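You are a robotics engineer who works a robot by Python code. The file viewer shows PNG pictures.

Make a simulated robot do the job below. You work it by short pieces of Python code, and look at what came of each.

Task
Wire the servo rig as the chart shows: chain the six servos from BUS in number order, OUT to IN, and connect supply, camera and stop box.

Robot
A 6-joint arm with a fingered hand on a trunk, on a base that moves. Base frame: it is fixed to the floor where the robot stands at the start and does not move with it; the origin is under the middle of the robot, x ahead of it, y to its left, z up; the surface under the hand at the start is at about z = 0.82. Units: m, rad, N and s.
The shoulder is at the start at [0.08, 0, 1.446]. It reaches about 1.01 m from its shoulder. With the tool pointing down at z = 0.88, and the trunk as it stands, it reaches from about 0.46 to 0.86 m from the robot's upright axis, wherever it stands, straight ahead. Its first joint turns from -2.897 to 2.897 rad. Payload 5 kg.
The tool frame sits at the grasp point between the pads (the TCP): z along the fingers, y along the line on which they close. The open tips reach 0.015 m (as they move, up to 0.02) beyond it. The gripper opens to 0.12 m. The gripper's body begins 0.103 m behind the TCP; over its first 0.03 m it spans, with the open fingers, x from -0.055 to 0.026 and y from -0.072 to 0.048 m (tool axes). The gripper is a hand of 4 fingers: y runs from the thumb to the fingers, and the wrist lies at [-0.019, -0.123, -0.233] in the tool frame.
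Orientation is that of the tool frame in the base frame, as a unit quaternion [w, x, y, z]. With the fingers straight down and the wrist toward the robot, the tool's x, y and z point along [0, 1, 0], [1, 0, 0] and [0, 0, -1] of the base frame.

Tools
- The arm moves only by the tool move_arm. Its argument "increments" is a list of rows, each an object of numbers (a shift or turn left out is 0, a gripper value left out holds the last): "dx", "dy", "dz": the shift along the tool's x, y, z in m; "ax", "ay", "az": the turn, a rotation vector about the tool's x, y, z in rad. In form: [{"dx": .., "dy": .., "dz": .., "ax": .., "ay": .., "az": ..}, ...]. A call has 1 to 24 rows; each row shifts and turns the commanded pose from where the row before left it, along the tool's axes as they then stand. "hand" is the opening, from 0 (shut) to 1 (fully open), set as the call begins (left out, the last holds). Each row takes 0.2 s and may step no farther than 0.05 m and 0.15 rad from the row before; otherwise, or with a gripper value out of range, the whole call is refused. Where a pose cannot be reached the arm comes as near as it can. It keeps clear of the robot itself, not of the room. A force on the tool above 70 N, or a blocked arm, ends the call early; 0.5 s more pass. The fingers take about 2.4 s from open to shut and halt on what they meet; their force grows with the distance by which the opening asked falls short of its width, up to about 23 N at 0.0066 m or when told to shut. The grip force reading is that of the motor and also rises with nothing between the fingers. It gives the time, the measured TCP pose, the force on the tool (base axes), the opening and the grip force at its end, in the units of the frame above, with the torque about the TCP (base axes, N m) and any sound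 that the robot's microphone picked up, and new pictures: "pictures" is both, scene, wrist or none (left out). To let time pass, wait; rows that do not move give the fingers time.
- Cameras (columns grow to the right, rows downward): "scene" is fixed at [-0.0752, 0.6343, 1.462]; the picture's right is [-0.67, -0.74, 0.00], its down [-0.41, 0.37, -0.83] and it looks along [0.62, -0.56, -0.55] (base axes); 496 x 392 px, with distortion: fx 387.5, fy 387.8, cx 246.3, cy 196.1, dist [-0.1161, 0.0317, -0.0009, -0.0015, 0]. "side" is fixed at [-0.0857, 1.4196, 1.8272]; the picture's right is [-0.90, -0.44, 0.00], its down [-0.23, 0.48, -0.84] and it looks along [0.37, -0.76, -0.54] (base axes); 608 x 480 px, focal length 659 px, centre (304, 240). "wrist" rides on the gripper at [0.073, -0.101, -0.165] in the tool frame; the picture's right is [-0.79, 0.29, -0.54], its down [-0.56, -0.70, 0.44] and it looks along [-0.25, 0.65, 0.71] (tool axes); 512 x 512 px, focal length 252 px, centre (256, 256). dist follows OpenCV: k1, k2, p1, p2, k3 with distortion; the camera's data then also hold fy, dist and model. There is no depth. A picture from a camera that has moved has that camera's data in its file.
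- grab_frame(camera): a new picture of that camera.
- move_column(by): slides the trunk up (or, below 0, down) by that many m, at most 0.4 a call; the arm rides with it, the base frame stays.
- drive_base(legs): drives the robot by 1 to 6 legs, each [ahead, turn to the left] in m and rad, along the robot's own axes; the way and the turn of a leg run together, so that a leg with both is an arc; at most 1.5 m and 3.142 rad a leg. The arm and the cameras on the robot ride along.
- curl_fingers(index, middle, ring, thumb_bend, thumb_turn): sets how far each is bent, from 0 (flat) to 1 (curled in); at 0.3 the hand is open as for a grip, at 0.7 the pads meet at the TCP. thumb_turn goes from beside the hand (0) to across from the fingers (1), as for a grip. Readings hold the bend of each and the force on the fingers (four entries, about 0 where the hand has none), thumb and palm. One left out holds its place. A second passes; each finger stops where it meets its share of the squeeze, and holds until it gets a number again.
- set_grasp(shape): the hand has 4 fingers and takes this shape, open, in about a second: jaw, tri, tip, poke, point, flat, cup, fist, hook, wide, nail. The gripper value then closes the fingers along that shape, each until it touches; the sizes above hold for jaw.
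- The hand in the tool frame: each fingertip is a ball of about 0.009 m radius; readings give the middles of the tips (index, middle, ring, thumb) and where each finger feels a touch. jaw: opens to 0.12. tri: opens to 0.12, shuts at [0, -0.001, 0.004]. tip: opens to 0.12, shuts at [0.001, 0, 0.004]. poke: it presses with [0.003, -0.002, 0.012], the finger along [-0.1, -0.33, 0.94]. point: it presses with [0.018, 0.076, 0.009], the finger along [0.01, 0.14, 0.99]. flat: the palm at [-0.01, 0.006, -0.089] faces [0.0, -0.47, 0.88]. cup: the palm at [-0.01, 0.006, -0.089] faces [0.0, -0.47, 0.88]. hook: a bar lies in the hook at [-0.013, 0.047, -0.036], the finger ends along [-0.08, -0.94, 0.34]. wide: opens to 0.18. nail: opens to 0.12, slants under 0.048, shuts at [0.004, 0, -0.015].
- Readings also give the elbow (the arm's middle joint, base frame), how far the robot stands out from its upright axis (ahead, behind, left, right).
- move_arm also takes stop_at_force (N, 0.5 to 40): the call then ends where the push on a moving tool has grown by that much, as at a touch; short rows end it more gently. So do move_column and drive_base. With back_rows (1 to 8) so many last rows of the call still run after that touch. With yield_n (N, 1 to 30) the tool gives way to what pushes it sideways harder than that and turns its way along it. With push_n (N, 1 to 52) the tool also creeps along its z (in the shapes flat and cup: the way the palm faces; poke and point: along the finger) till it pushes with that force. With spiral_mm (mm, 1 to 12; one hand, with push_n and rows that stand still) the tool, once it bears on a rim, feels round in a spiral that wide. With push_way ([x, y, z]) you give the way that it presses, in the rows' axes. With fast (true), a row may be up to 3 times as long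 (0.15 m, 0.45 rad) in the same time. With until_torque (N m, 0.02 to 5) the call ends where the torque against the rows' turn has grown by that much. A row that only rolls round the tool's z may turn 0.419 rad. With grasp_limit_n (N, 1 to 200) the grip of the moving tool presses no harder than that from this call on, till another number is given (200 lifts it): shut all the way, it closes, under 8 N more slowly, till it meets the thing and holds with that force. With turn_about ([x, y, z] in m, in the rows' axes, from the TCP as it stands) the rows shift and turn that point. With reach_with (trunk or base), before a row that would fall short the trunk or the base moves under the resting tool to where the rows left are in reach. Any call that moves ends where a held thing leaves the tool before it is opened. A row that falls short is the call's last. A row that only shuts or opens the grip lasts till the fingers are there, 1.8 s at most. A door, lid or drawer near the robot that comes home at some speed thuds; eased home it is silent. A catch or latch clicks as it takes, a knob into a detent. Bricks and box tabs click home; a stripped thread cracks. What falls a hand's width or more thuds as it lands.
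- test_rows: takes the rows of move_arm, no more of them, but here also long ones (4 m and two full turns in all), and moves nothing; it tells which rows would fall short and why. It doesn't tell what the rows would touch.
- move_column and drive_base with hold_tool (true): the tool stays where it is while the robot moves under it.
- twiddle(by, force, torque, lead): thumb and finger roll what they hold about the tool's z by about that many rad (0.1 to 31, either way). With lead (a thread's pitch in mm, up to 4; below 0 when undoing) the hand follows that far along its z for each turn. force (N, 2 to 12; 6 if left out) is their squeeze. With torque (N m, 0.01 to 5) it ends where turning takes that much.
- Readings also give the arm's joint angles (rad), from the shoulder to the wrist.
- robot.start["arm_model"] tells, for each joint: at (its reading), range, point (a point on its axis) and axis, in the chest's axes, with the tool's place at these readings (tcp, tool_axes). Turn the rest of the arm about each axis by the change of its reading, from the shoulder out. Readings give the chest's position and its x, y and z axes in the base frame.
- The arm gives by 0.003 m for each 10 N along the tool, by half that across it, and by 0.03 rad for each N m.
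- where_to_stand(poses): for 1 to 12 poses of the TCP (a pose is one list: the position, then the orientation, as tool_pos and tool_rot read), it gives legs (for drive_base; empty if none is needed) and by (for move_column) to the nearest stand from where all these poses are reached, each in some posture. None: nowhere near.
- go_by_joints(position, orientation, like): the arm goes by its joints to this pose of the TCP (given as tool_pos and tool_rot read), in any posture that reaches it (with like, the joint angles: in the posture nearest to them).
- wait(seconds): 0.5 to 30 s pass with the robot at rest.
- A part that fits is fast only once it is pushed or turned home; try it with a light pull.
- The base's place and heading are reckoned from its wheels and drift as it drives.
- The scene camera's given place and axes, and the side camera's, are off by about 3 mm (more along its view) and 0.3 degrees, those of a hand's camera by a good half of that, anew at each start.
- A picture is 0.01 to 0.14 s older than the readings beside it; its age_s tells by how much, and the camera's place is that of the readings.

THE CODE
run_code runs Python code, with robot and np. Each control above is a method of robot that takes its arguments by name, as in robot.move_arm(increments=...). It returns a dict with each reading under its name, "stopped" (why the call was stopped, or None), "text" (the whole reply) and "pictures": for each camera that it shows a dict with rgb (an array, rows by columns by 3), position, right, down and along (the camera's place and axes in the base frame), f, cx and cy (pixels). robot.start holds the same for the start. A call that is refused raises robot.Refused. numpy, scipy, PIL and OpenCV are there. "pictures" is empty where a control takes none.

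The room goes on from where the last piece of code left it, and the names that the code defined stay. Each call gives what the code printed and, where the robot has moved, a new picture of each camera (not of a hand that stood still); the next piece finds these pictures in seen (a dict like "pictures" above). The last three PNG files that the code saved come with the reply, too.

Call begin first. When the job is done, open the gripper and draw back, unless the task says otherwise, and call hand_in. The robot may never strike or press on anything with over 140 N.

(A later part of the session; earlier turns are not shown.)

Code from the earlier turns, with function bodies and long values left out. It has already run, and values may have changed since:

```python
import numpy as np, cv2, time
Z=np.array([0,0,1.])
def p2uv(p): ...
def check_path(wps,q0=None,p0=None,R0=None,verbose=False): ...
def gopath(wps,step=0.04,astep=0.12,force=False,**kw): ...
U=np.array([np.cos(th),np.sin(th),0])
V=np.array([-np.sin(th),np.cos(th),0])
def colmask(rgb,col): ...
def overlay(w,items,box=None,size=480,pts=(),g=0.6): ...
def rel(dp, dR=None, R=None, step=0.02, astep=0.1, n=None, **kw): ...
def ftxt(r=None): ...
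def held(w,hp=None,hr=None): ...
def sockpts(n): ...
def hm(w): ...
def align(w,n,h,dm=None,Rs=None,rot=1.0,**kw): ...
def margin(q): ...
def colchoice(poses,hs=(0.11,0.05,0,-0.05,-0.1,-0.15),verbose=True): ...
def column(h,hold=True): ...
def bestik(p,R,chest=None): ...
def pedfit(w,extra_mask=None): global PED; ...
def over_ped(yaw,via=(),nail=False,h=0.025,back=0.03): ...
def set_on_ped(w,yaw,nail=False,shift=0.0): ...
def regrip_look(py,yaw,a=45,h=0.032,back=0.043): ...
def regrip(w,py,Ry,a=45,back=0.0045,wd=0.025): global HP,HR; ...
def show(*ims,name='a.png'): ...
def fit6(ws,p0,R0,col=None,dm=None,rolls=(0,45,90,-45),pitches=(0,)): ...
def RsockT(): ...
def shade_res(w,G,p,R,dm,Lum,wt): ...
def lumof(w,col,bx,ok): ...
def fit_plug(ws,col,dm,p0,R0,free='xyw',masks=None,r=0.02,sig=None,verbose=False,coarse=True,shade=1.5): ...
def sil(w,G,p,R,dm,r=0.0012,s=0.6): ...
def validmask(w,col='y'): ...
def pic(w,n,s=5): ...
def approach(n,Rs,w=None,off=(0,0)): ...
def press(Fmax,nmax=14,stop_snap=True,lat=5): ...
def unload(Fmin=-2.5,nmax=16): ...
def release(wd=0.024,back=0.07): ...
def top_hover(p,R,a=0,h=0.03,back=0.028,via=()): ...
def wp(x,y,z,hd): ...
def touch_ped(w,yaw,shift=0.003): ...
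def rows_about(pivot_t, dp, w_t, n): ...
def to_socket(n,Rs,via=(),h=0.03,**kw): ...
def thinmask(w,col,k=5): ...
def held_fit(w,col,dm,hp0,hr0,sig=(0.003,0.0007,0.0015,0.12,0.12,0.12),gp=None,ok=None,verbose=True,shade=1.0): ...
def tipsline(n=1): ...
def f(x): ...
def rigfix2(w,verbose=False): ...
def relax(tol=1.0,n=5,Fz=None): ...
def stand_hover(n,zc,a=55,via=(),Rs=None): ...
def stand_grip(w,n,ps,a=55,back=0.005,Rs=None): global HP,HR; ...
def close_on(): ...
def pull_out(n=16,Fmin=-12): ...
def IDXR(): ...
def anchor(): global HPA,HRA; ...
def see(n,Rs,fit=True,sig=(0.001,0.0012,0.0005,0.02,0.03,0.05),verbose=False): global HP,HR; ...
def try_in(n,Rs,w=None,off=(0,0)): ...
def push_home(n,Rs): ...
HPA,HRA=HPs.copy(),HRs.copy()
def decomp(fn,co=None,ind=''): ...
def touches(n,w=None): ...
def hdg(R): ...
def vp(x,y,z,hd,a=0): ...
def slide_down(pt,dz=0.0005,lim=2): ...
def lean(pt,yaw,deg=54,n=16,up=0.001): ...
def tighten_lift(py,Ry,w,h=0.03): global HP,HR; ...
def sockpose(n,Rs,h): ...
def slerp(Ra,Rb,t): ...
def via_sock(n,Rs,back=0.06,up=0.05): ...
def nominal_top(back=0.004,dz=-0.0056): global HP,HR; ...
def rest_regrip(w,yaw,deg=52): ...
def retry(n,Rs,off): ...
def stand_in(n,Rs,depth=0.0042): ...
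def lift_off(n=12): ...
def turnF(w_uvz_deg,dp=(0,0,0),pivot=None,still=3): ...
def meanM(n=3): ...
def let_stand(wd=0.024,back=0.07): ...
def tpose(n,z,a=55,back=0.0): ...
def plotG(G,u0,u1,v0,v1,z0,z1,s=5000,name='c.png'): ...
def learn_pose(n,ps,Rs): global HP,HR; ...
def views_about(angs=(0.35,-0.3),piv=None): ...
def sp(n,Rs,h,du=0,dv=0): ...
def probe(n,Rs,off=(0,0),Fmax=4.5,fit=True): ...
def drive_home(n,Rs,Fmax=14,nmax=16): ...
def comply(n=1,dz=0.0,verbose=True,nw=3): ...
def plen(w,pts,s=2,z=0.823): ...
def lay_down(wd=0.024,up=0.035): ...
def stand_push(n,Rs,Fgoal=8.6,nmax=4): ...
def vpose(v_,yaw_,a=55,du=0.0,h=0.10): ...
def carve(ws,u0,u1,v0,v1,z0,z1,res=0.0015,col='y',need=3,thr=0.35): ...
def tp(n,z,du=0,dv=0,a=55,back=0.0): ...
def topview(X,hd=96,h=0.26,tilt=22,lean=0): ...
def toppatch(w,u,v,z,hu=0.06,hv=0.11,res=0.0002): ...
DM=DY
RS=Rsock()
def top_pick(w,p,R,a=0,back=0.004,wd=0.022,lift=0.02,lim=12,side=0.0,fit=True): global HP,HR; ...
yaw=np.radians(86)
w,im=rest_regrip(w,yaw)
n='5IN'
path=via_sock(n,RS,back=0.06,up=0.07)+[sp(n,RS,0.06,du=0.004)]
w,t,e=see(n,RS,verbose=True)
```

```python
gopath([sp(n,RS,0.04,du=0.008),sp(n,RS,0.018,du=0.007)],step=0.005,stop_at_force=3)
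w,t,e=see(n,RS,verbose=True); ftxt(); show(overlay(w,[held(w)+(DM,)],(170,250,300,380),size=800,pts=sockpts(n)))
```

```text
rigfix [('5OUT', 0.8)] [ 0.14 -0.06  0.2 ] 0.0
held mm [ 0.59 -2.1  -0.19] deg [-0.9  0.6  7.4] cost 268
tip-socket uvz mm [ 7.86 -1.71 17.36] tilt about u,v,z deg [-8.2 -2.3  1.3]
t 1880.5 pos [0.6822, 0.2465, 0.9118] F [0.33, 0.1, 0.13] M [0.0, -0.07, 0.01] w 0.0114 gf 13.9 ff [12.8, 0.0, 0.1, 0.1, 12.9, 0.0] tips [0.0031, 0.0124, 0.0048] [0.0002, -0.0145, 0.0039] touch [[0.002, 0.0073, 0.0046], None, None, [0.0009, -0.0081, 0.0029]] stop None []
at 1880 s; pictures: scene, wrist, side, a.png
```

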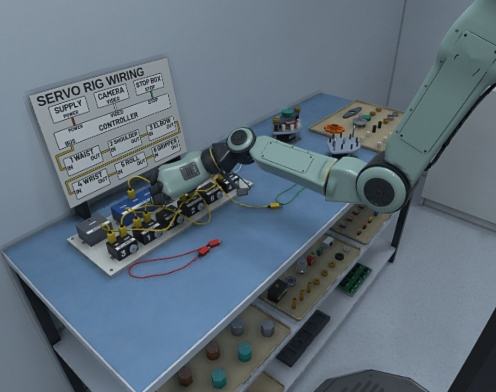

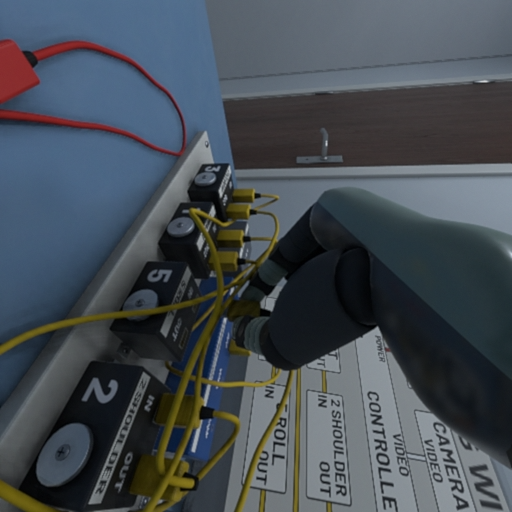

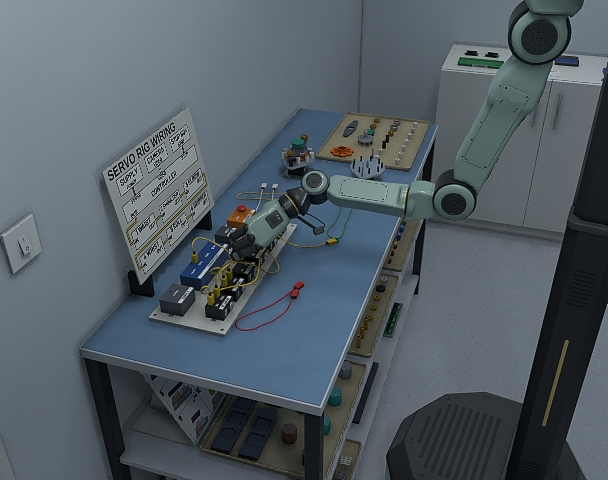

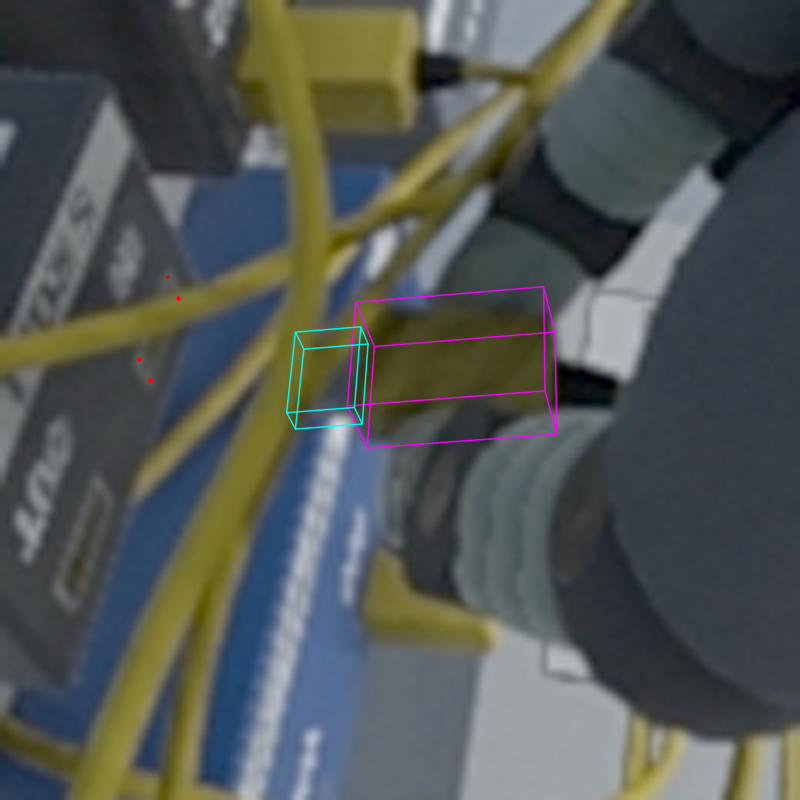

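```python
HP=HPA+np.array([0,0.00085,0]); HR=HRA.copy(); anchor()
w,t,e=see(n,RS,fit=False); print('cam',w['position'])
align(w,n,0.008,Rs=RS,step=0.004,stop_at_force=3) if False else None
rel(U*(0.004-p2uv(t)[0])+V*(-p2uv(t)[1])+Z*(0.006-t[2]),step=0.003,stop_at_force=3)
w,t,e=see(n,RS,fit=False,verbose=True); ftxt(); show(overlay(w,[held(w)+(DM,)],(180,260,290,370),size=800,pts=sockpts(n)))
```

```text
tip-socket uvz mm [ 7.36  0.41 17.92] tilt about u,v,z deg [-0.8 -1.7  0.6]
cam [0.5228 0.1238 0.9457]
rigfix: none
no rigfix
tip-socket uvz mm [ 4.74 -0.65  6.39] tilt about u,v,z deg [-0.7 -1.7  0.5]
t 1882.9 pos [0.6803, 0.2458, 0.9011] F [-0.2, -0.16, 0.66] M [0.06, 0.02, 0.03] w 0.0114 gf 13.9 ff [12.8, 0.0, 0.0, 0.0, 12.9, 0.0] tips [0.0031, 0.0124, 0.0048] [0.0002, -0.0145, 0.0039] touch [[0.0023, 0.0068, 0.0046], None, None, [0.001, -0.0087, 0.0031]] stop None []
at 1883 s; pictures: scene, wrist, side, a.png
```

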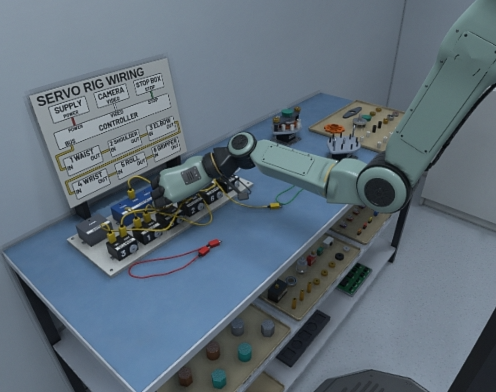

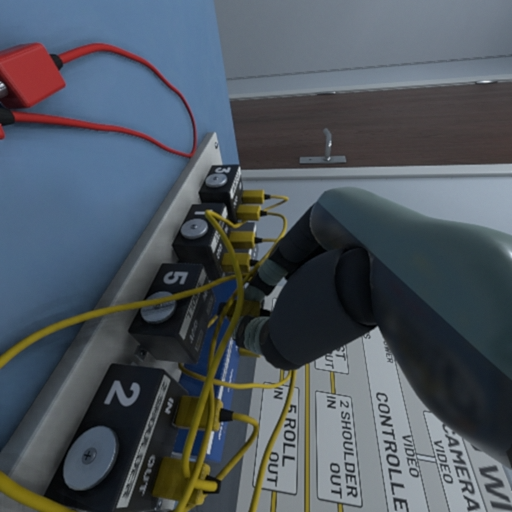

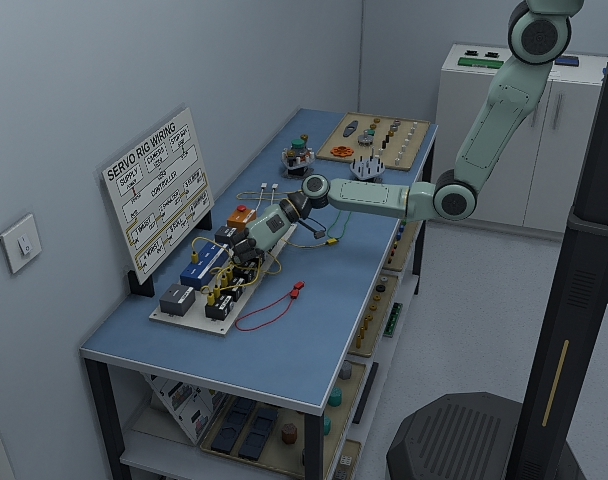

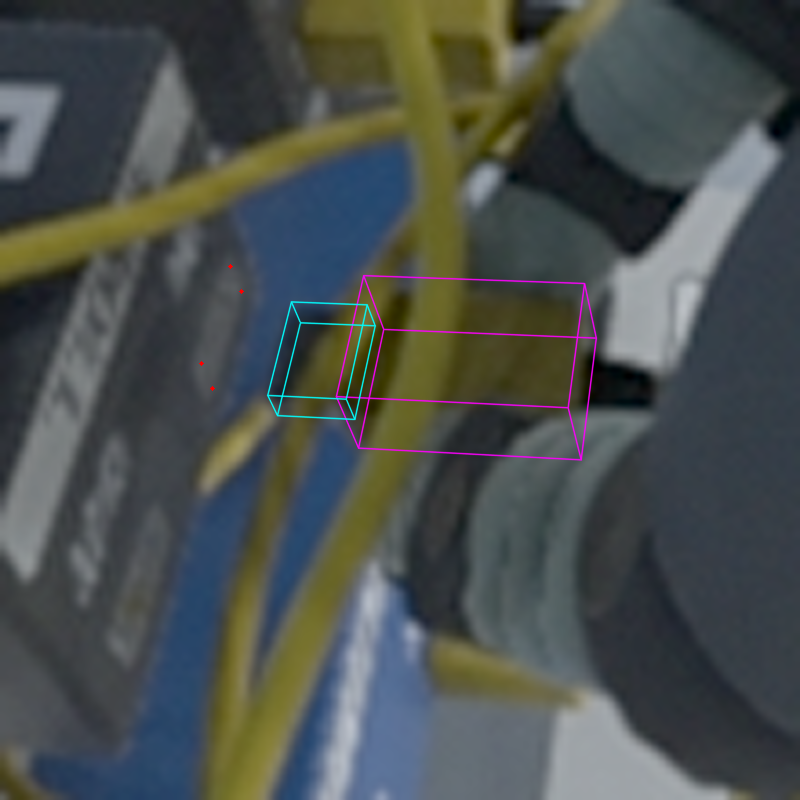

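```python
rel(Z*(0.0025-t[2]),step=0.002,stop_at_force=3)
w,t,e=see(n,RS,fit=False); im1=overlay(w,[held(w)+(DM,)],(195,275,275,355),size=560,pts=sockpts(n))
rel(np.array([-t[0],-t[1],0]),step=0.002,stop_at_force=3)
w,t,e=see(n,RS,fit=False,verbose=True); ftxt(); show(im1,overlay(w,[held(w)+(DM,)],(195,275,275,355),size=560,pts=sockpts(n)))
```

```text
no rigfix
tip-socket uvz mm [ 4.53 -0.62  3.33] tilt about u,v,z deg [-0.7 -1.7  0.5]
rigfix: none
no rigfix
tip-socket uvz mm [-0.65 -0.49  2.67] tilt about u,v,z deg [-0.8 -1.7  0.5]
t 1885.6 pos [0.674, 0.2444, 0.896] F [0.07, -0.23, 0.46] M [0.04, 0.0, -0.01] w 0.0114 gf 14.4 ff [12.9, 0.0, 0.0, 0.1, 12.9, 0.0] tips [0.0031, 0.0124, 0.0048] [0.0002, -0.0145, 0.0039] touch [[0.0023, 0.0065, 0.0047], None, None, [0.0013, -0.0092, 0.0034]] stop None []
at 1886 s; pictures: scene, wrist, side, a.png
```

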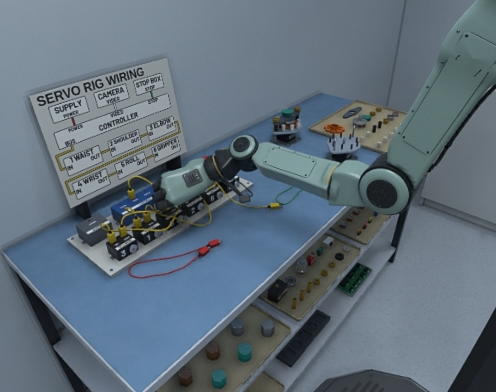

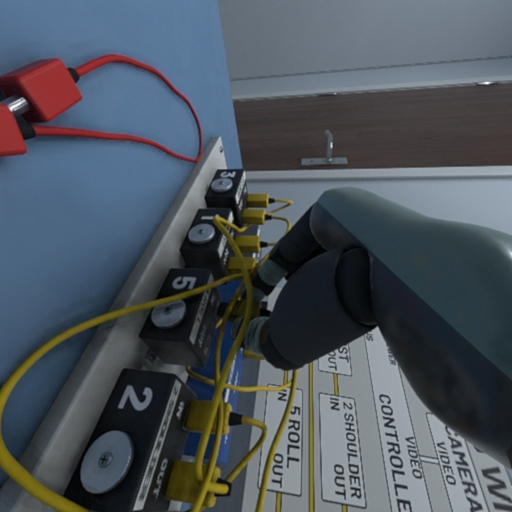

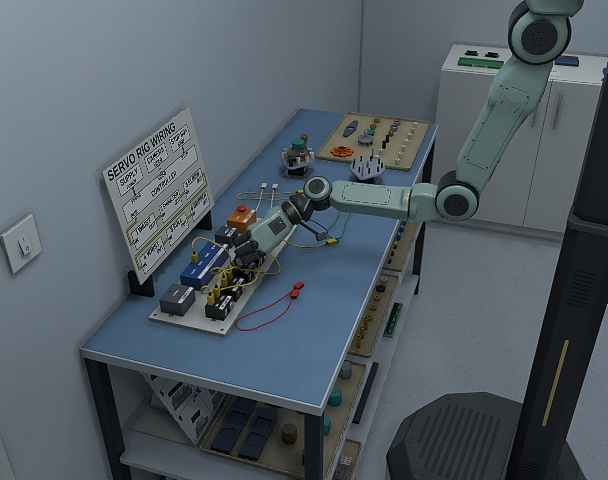

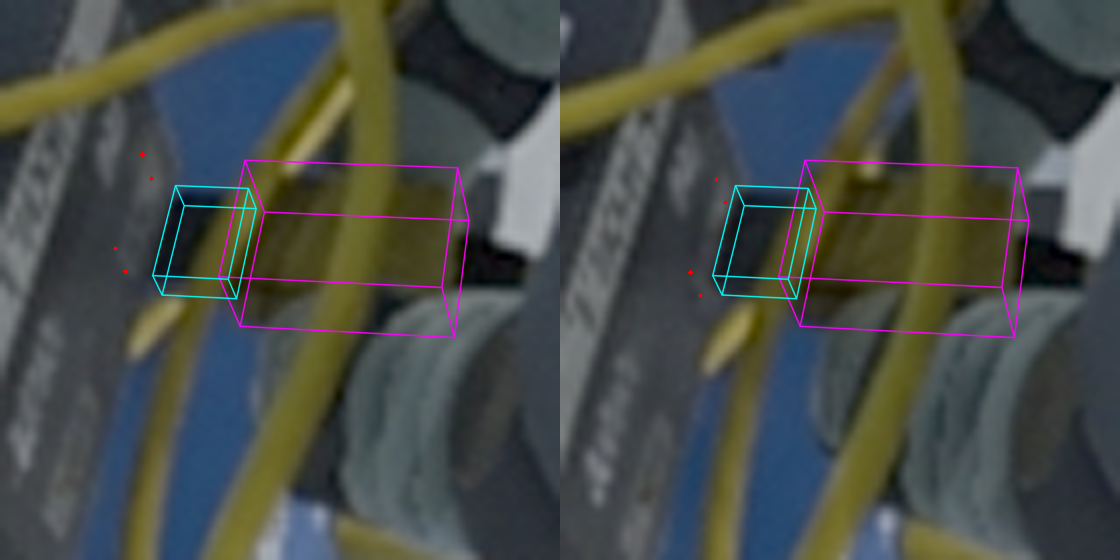

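```python
ims=[]
for d in (0.008,0.008,0.006):
    rel(U*d,step=0.003,stop_at_force=3); w,t,e=see(n,RS,fit=False); ims.append(overlay(w,[held(w)+(DM,)],(180,260,290,370),size=420,pts=sockpts(n)))
ftxt(); show(*ims)
```

```text
no rigfix
tip-socket uvz mm [ 7.73 -1.05  3.06] tilt about u,v,z deg [-0.8 -1.7  0.6]
no rigfix
tip-socket uvz mm [15.73 -0.09  1.61] tilt about u,v,z deg [-0.8 -1.6  0.6]
no rigfix
tip-socket uvz mm [21.77  0.51  3.34] tilt about u,v,z deg [-0.7 -1.6  0.6]
t 1890.2 pos [0.6969, 0.2487, 0.8978] F [-0.41, -0.35, 0.52] M [0.02, -0.02, 0.03] w 0.0114 gf 13.7 ff [12.8, 0.0, 0.0, 0.0, 13.0, 0.0] tips [0.0031, 0.0124, 0.0048] [0.0002, -0.0145, 0.0039] touch [[0.0011, 0.007, 0.0047], None, None, [0.0011, -0.0083, 0.0034]] stop None []
at 1890 s; pictures: scene, wrist, side, a.png
```

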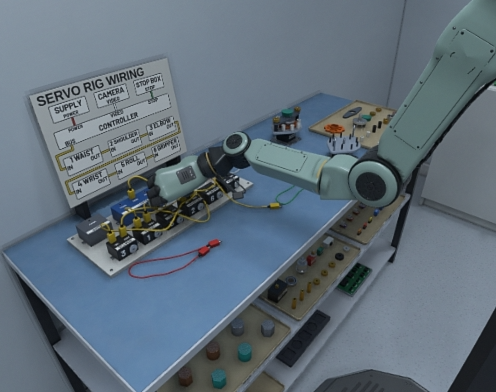

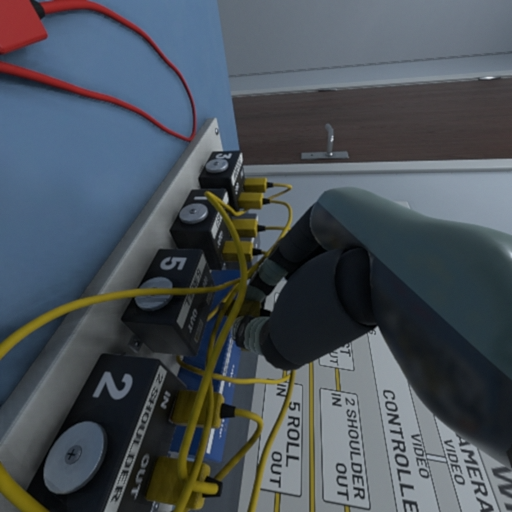

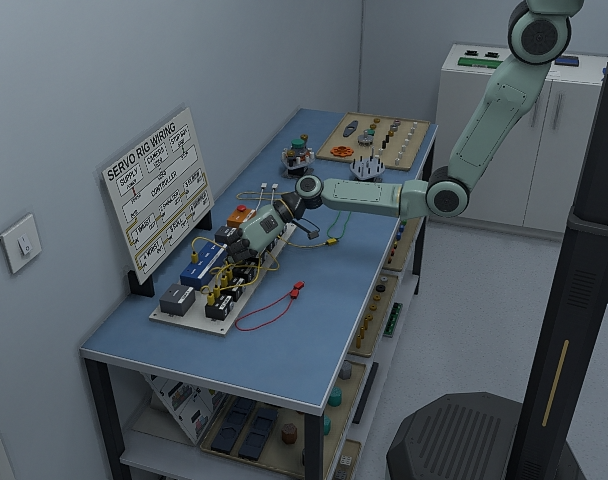

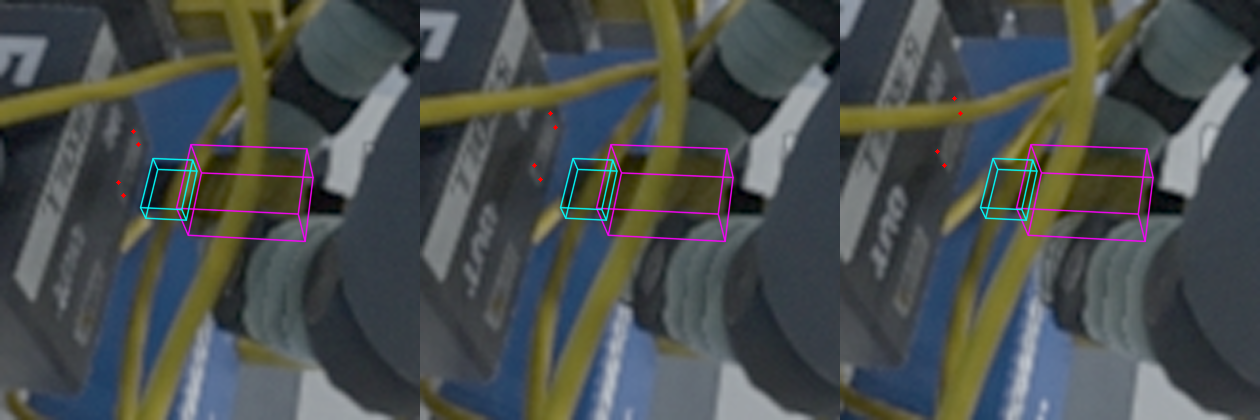

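```python
ims=[]; WS=[]
for d in (Z*0.012,Z*0.012,Z*0.02,-U*0.04,V*0.03+Z*0.03):
    rel(d,step=0.006,stop_at_force=3); w,t,e=see(n,RS,fit=False); WS.append(w); ims.append(overlay(w,[held(w)+(DM,)],(110,230,290,410),size=420,pts=sockpts(n)))
ftxt(); cv2.imwrite('a.png',np.vstack([np.hstack(ims[:3]),np.hstack(ims[3:]+[ims[0]*0])])[...,::-1])
```

```text
tip-socket uvz mm [21.19 -0.17 13.93] tilt about u,v,z deg [-0.7 -1.7  0.5]
tip-socket uvz mm [21.6   0.19 25.31] tilt about u,v,z deg [-0.8 -1.6  0.5]
tip-socket uvz mm [21.62  0.85 45.36] tilt about u,v,z deg [-0.8 -1.7  0.5]
tip-socket uvz mm [-18.31  -0.07  47.46] tilt about u,v,z deg [-0.8 -1.7  0.5]
tip-socket uvz mm [-16.15  29.76  74.79] tilt about u,v,z deg [-0.9 -1.7  0.6]
t 1900.2 pos [0.6531, 0.2728, 0.9703] F [0.34, 0.21, 0.24] M [0.0, 0.01, -0.02] w 0.0114 gf 14.1 ff [13.0, 0.0, 0.1, 0.1, 13.0, 0.1] tips [0.0031, 0.0124, 0.0048] [0.0002, -0.0145, 0.0039] touch [[0.0018, 0.0066, 0.0048], None, None, [0.0018, -0.0095, 0.0027]] stop None []
at 1900 s; pictures: scene, wrist, side, a.png
```

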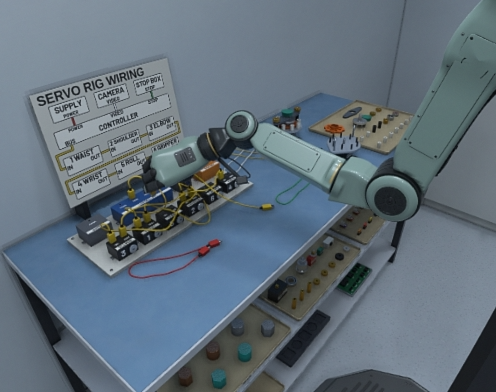

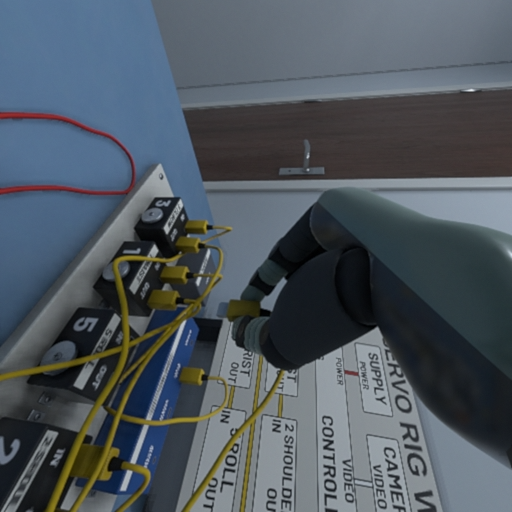

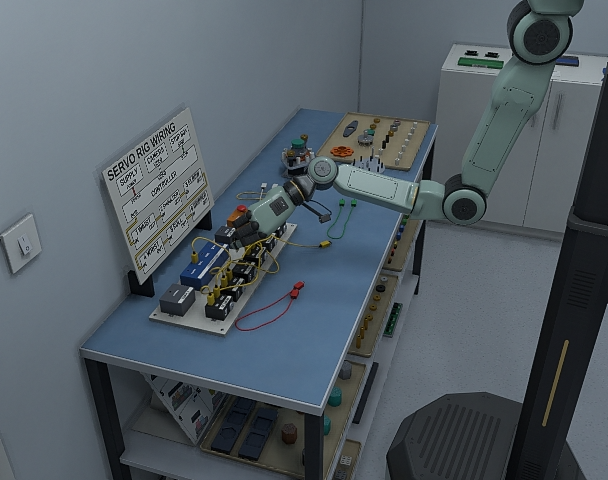

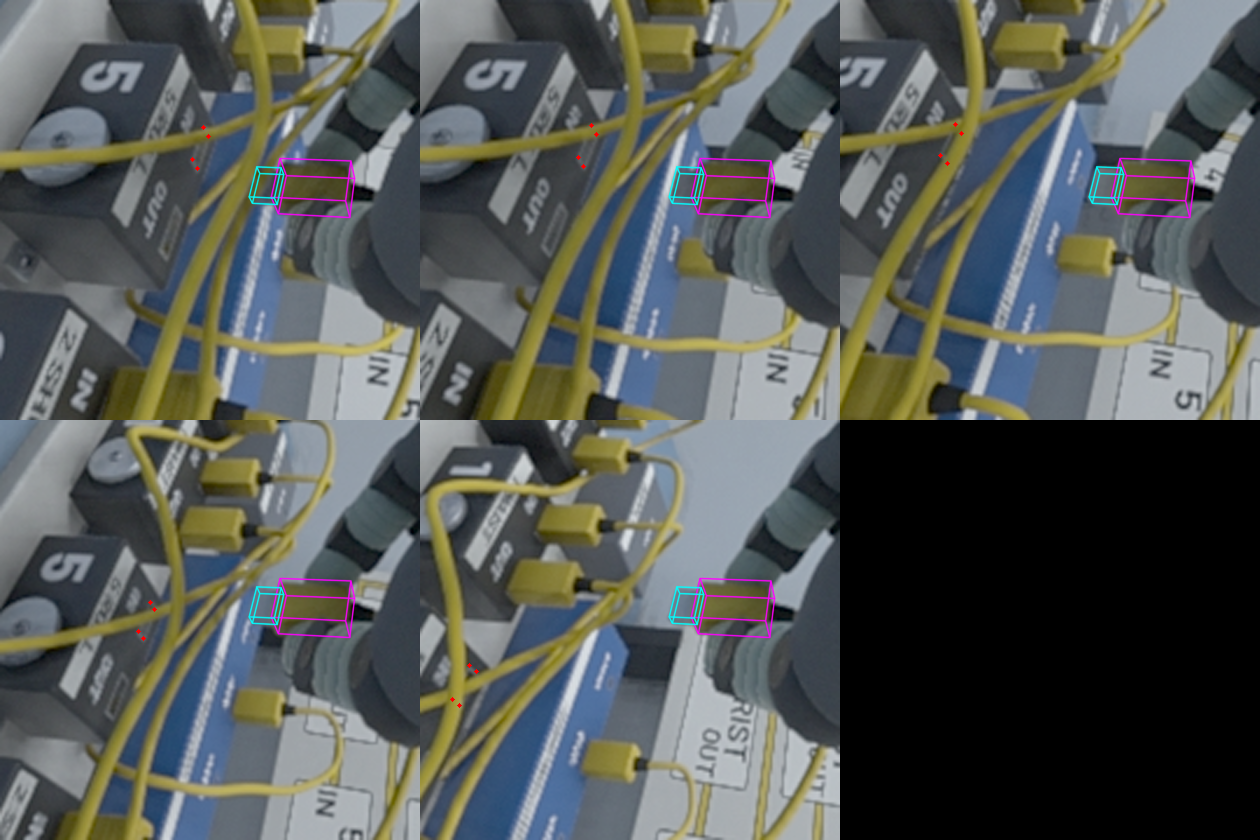

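```python
bx=(0.665,0.745,0.10,0.20,0.862,0.925)
G=carve(WS[1:],*bx,res=0.001,need=4); plotG(G,*bx,s=8000,name='c.png')
```

```text
at 1900 s; pictures: c.png
```

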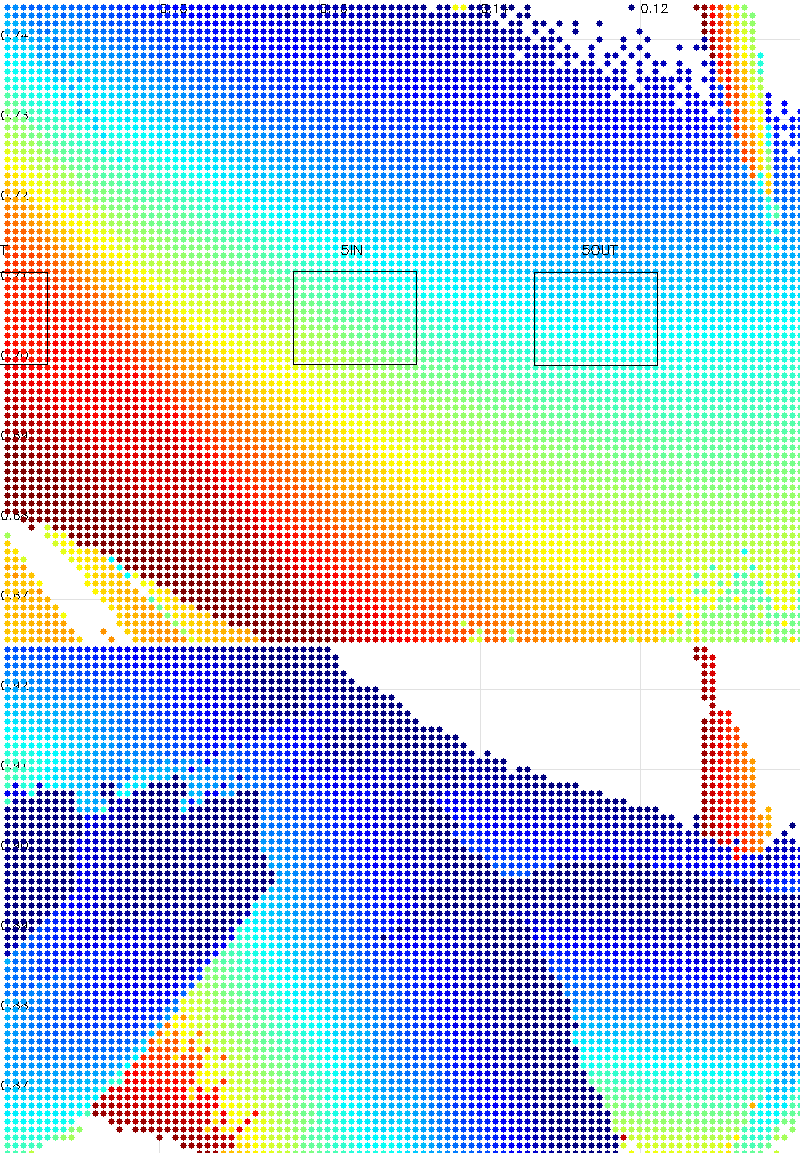

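```python
lib26='''
def section(ws,v,u0=0.64,u1=0.76,z0=0.855,z1=0.925,res=0.0002,col='y',marks=()):
    us=np.arange(u0,u1,res); zs=np.arange(z1,z0,-res); UU,ZZ=np.meshgrid(us,zs)
    P=UU[...,None]*U+v*V+ZZ[...,None]*Z; acc=[]
    for w_ in ws:
        d=P-np.array(w_['position']); zc=d@np.array(w_['along'])
        x=(d@np.array(w_['right']))/zc*w_['f']+w_['cx']; y=(d@np.array(w_['down']))/zc*w_['f']+w_['cy']
        acc.append(cv2.remap(colmask(w_['rgb'],col).astype(np.float32),x.astype(np.float32),y.astype(np.float32),cv2.INTER_LINEAR))
    acc=np.array(acc); m=acc.mean(0); mn=acc.min(0)
    im=(np.stack([mn,m**2,m*0.6],-1)*255).astype(np.uint8).copy()
    for u in np.arange(np.ceil(u0*100)/100,u1,0.01):
        c=int((u-u0)/res); cv2.line(im,(c,0),(c,8),(255,255,255),1); cv2.putText(im,'%.2f'%u,(c-14,20),0,0.35,(255,255,255))
    for z in np.arange(np.ceil(z0*100)/100,z1,0.01):
        r=int((z1-z)/res); cv2.line(im,(0,r),(8,r),(255,255,255),1); cv2.putText(im,'%.2f'%z,(10,r+4),0,0.35,(255,255,255))
    for (u,z) in marks:
        cv2.rectangle(im,(int((u-0.00575-u0)/res),int((z1-z-0.0253)/res)),(int((u+0.00575-u0)/res),int((z1-z)/res)),(255,80,80),1)
    return im
'''
exec(lib26)
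ims=[section(WS[1:],v,marks=[(0.7051,0.8644)]) for v in (0.17,0.156,0.14,0.1255)]
cv2.imwrite('a.png',np.vstack([np.hstack(ims[:2]),np.hstack(ims[2:])])[...,::-1])
```

```text
at 1900 s; pictures: a.png
```

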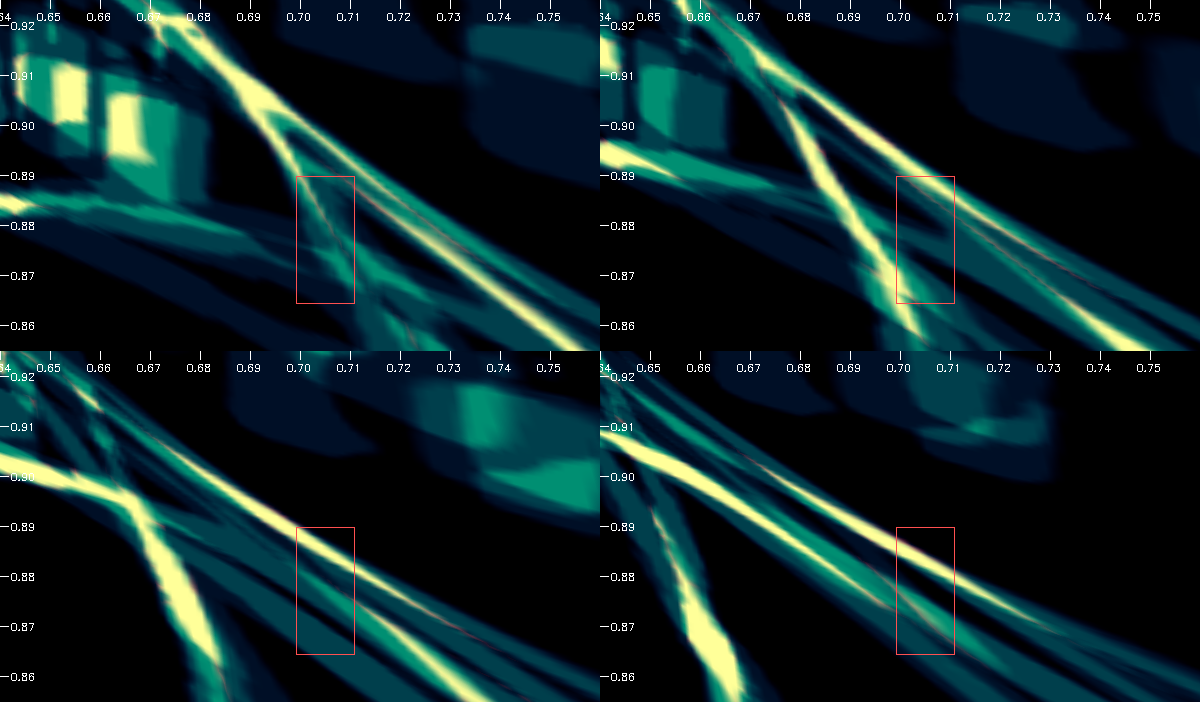

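```python
gopath([sp(n,RS,0.06,du=0.013),sp(n,RS,0.035,du=0.013)],step=0.012)
w,t,e=see(n,RS,fit=False,verbose=True)
gopath([sp(n,RS,0.02,du=0.013),sp(n,RS,0.005,du=0.013)],step=0.004,stop_at_force=3)
w,t,e=see(n,RS,fit=False,verbose=True); im1=overlay(w,[held(w)+(DM,)],(190,270,280,360),size=560,pts=sockpts(n))
rel(np.array([-t[0],-t[1],0.003-t[2]]),step=0.003,stop_at_force=3)
w,t,e=see(n,RS,fit=False,verbose=True); ftxt(); show(im1,overlay(w,[held(w)+(DM,)],(190,270,280,360),size=560,pts=sockpts(n)))
```

```text
rigfix [('cS', 0.81)] [-0.3   0.79 -0.38] 0.01
tip-socket uvz mm [13.53  0.1  33.9 ] tilt about u,v,z deg [-0.2  0.2  0. ]
rigfix: none
no rigfix
tip-socket uvz mm [11.84  0.39  4.52] tilt about u,v,z deg [-0.1  0.2  0. ]
rigfix: none
no rigfix
tip-socket uvz mm [ 0.18 -0.4   3.47] tilt about u,v,z deg [-0.   0.2  0.1]
t 1906.7 pos [0.6759, 0.2442, 0.8973] F [0.21, -0.08, 0.16] M [0.04, -0.01, 0.01] w 0.0114 gf 14.0 ff [13.0, 0.1, 0.0, 0.1, 13.1, 0.0] tips [0.0031, 0.0124, 0.0048] [0.0002, -0.0145, 0.0039] touch [[0.002, 0.0068, 0.0052], None, None, [0.0014, -0.0087, 0.003]] stop None []
at 1907 s; pictures: scene, wrist, side, a.png
```

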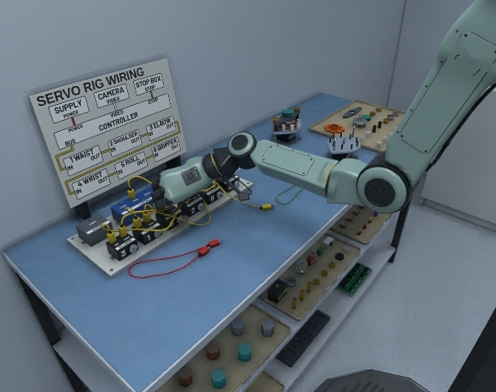

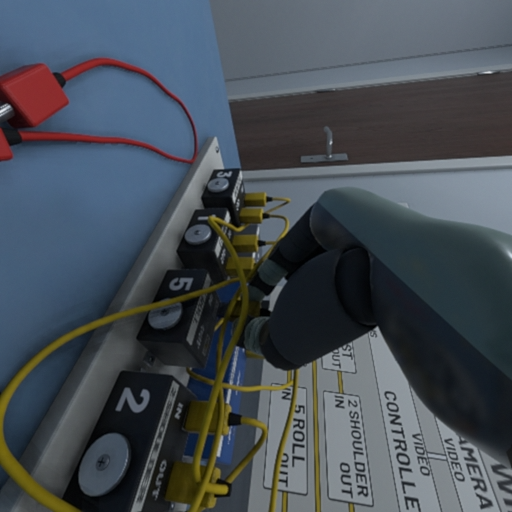

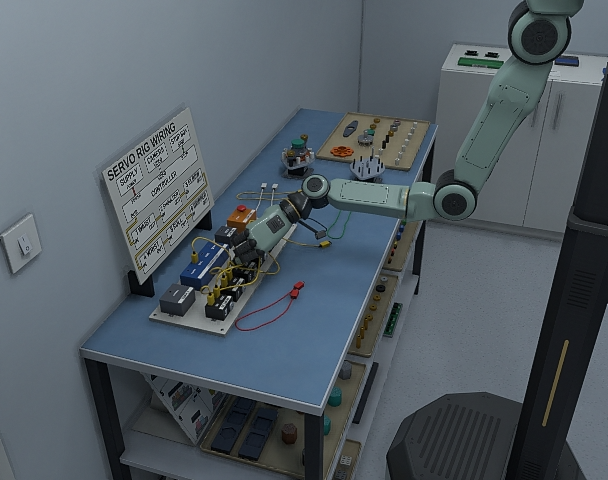

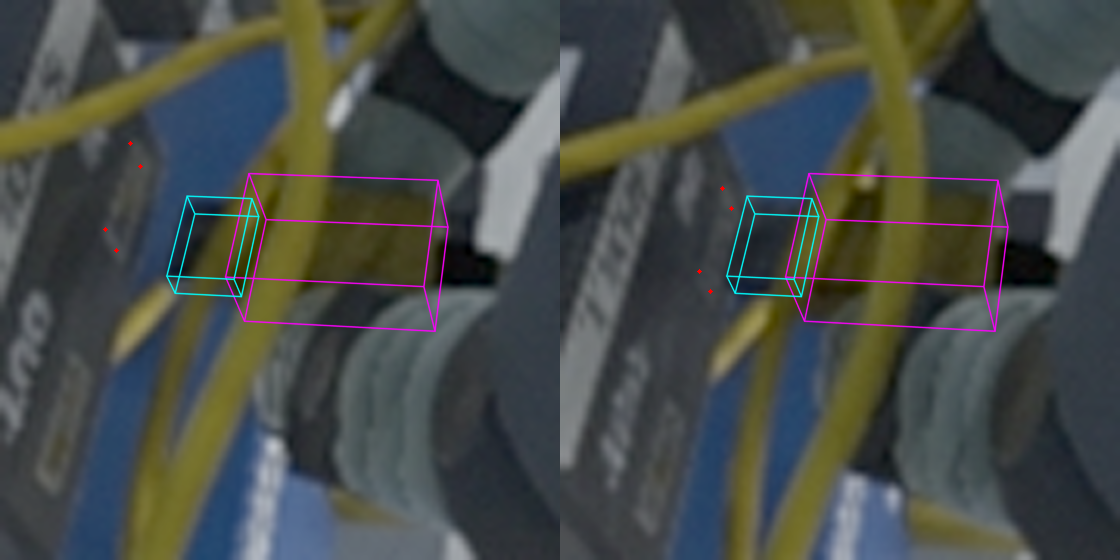

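```python
w,t,F,im=probe(n,RS,fit=False); show(im); ftxt()
```

```text
no rigfix
tip-socket uvz mm [ 0.23 -0.41  3.52] tilt about u,v,z deg [-0.   0.2  0.1]
no rigfix
tip-socket uvz mm [0.07 0.92 2.32] tilt about u,v,z deg [-0.1  0.2  0.1]
no rigfix
tip-socket uvz mm [-0.46  0.03  2.25] tilt about u,v,z deg [-0.1  0.2  0.1]
no rigfix
tip-socket uvz mm [-0.72 -0.35  3.47] tilt about u,v,z deg [-0.2  0.2  0.1]
2.5:0.1(0.2,0.1) 1.5:-0.0(0.0,0.0) 0.5:1.1(0.4,0.3) -0.5:1.9(0.0,0.8) -1.5:4.0(-0.2,1.6) -2.5:4.9(0.4,1.7)
no rigfix
tip-socket uvz mm [ 0.73 -0.14 -0.97] tilt about u,v,z deg [0.  0.  0.1]
t 1915.9 pos [0.6769, 0.2448, 0.8923] F [-0.6, 1.5, 4.8] M [0.04, 0.01, -0.03] w 0.0113 gf 13.9 ff [14.1, 0.0, 0.1, 0.0, 12.2, 0.1] tips [0.0028, 0.0129, 0.0051] [-0.0004, -0.0147, 0.0032] touch [[0.0021, 0.0065, 0.0053], None, None, [0.0003, -0.0081, 0.0037]] stop None []
at 1916 s; pictures: scene, wrist, side, a.png
```

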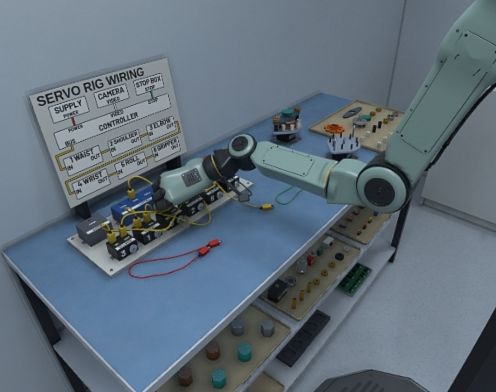

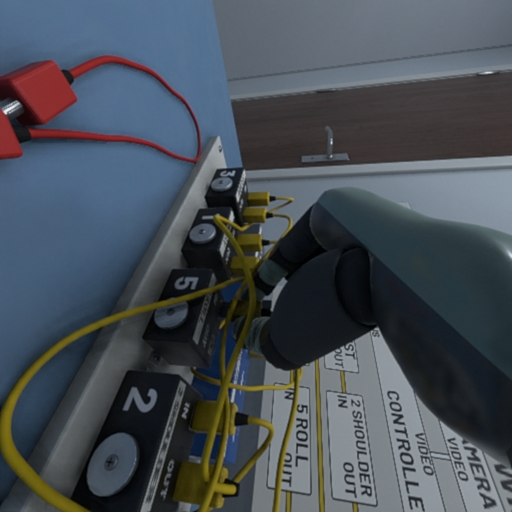

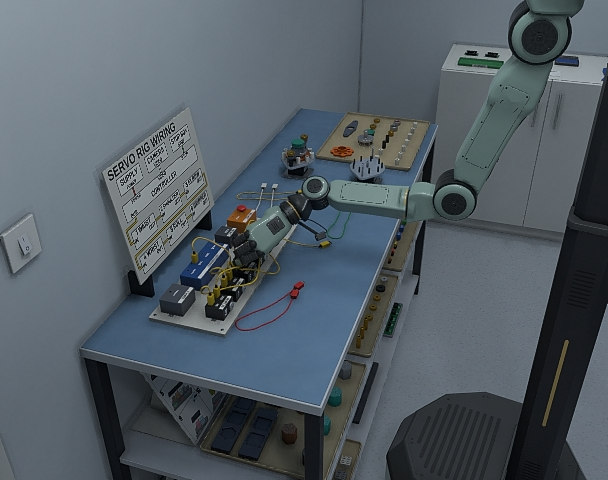

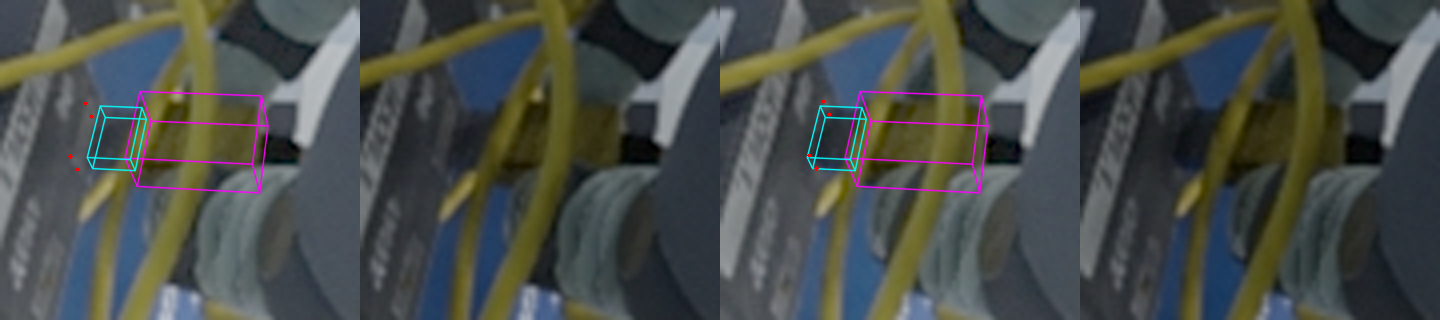

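```python
wA=w
lift_off(); w,t,e=see(n,RS,fit=False,verbose=True)
def big(w,box=(208,290,256,338),s=14,g=0.55):
    c=w['rgb'][box[1]:box[3],box[0]:box[2]].astype(np.float32)/255
    c=np.clip((c/np.percentile(c,97)),0,1)**0.8
    return cv2.resize((c*255).astype(np.uint8),None,fx=s,fy=s,interpolation=cv2.INTER_CUBIC)
bx=(208,290,256,338)
cv2.imwrite('a.png',np.vstack([np.hstack([big(w_,s=10),overlay(w_,[held(w_)+(DM,)],bx,size=480,pts=sockpts(n),g=0.45)]) for w_ in (wA,w)])[...,::-1])
```

```text
rigfix: none
no rigfix
tip-socket uvz mm [ 1.19 -1.18  3.12] tilt about u,v,z deg [-0.1  0.2  0.1]
at 1920 s; pictures: scene, wrist, side, a.png
```

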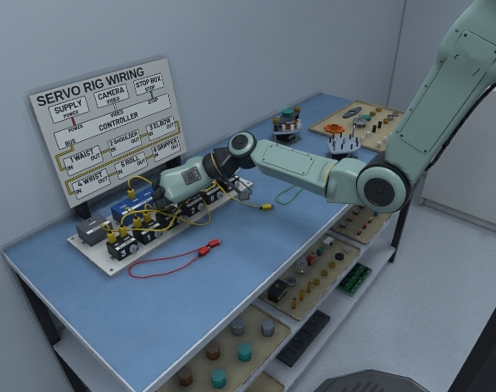

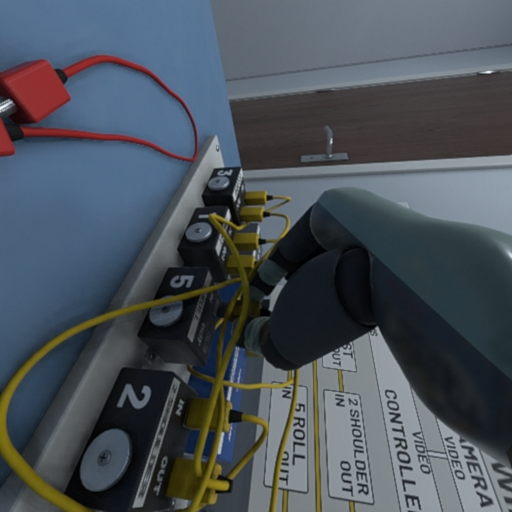

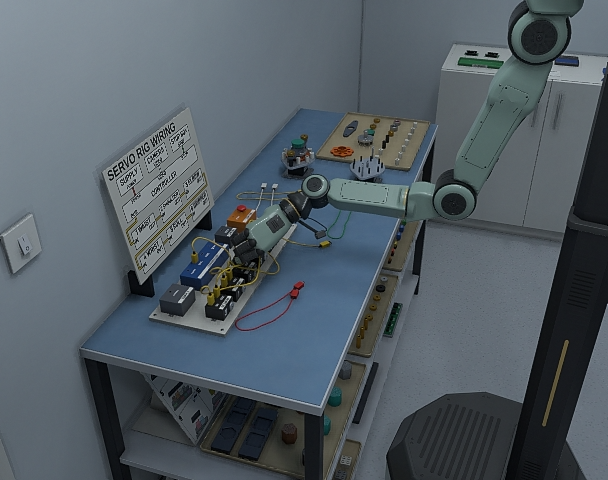

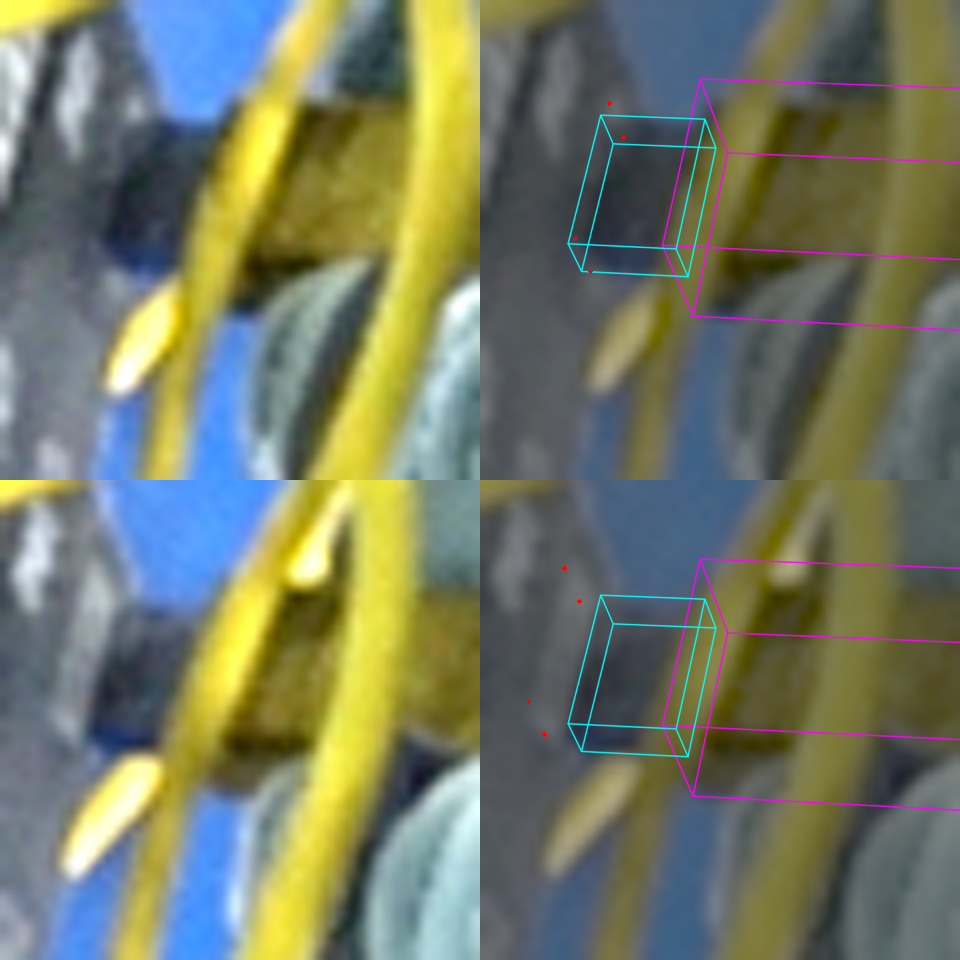

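```python
w,t,F,im=probe(n,RS,off=(-0.0004,0.0008),fit=False); ftxt(); show(big(w,s=10),overlay(w,[held(w)+(DM,)],bx,size=480,pts=sockpts(n),g=0.45))
```

```text
no rigfix
tip-socket uvz mm [ 1.19 -1.18  3.18] tilt about u,v,z deg [-0.1  0.2  0.1]
no rigfix
tip-socket uvz mm [-0.78  1.22  1.92] tilt about u,v,z deg [-0.2  0.1  0.1]
no rigfix
tip-socket uvz mm [-0.73  1.22  1.92] tilt about u,v,z deg [-0.2  0.1  0.1]
no rigfix
tip-socket uvz mm [0.13 0.34 3.03] tilt about u,v,z deg [-0.1  0.2  0.1]
2.0:-0.2(0.2,-0.4) 1.0:0.3(0.3,-0.4) 0.0:0.5(-0.0,-0.1) -1.0:1.6(0.6,0.6) -2.0:3.0(1.0,1.0) -3.0:3.6(1.2,1.4) -4.0:4.2(1.0,1.0) -5.0:5.2(0.5,1.4)
no rigfix
tip-socket uvz mm [-0.06  0.81 -2.68] tilt about u,v,z deg [ 0.1 -0.   0. ]
t 1930.9 pos [0.6757, 0.2461, 0.8904] F [0.52, 2.04, 5.47] M [0.04, 0.02, -0.02] w 0.0113 gf 14.1 ff [14.2, 0.0, 0.0, 0.0, 12.3, 0.0] tips [0.0028, 0.0127, 0.0049] [-0.0001, -0.0147, 0.0028] touch [[0.0019, 0.0068, 0.0052], None, None, [0.0003, -0.0078, 0.0028]] stop None []
at 1931 s; pictures: scene, wrist, side, a.png
```

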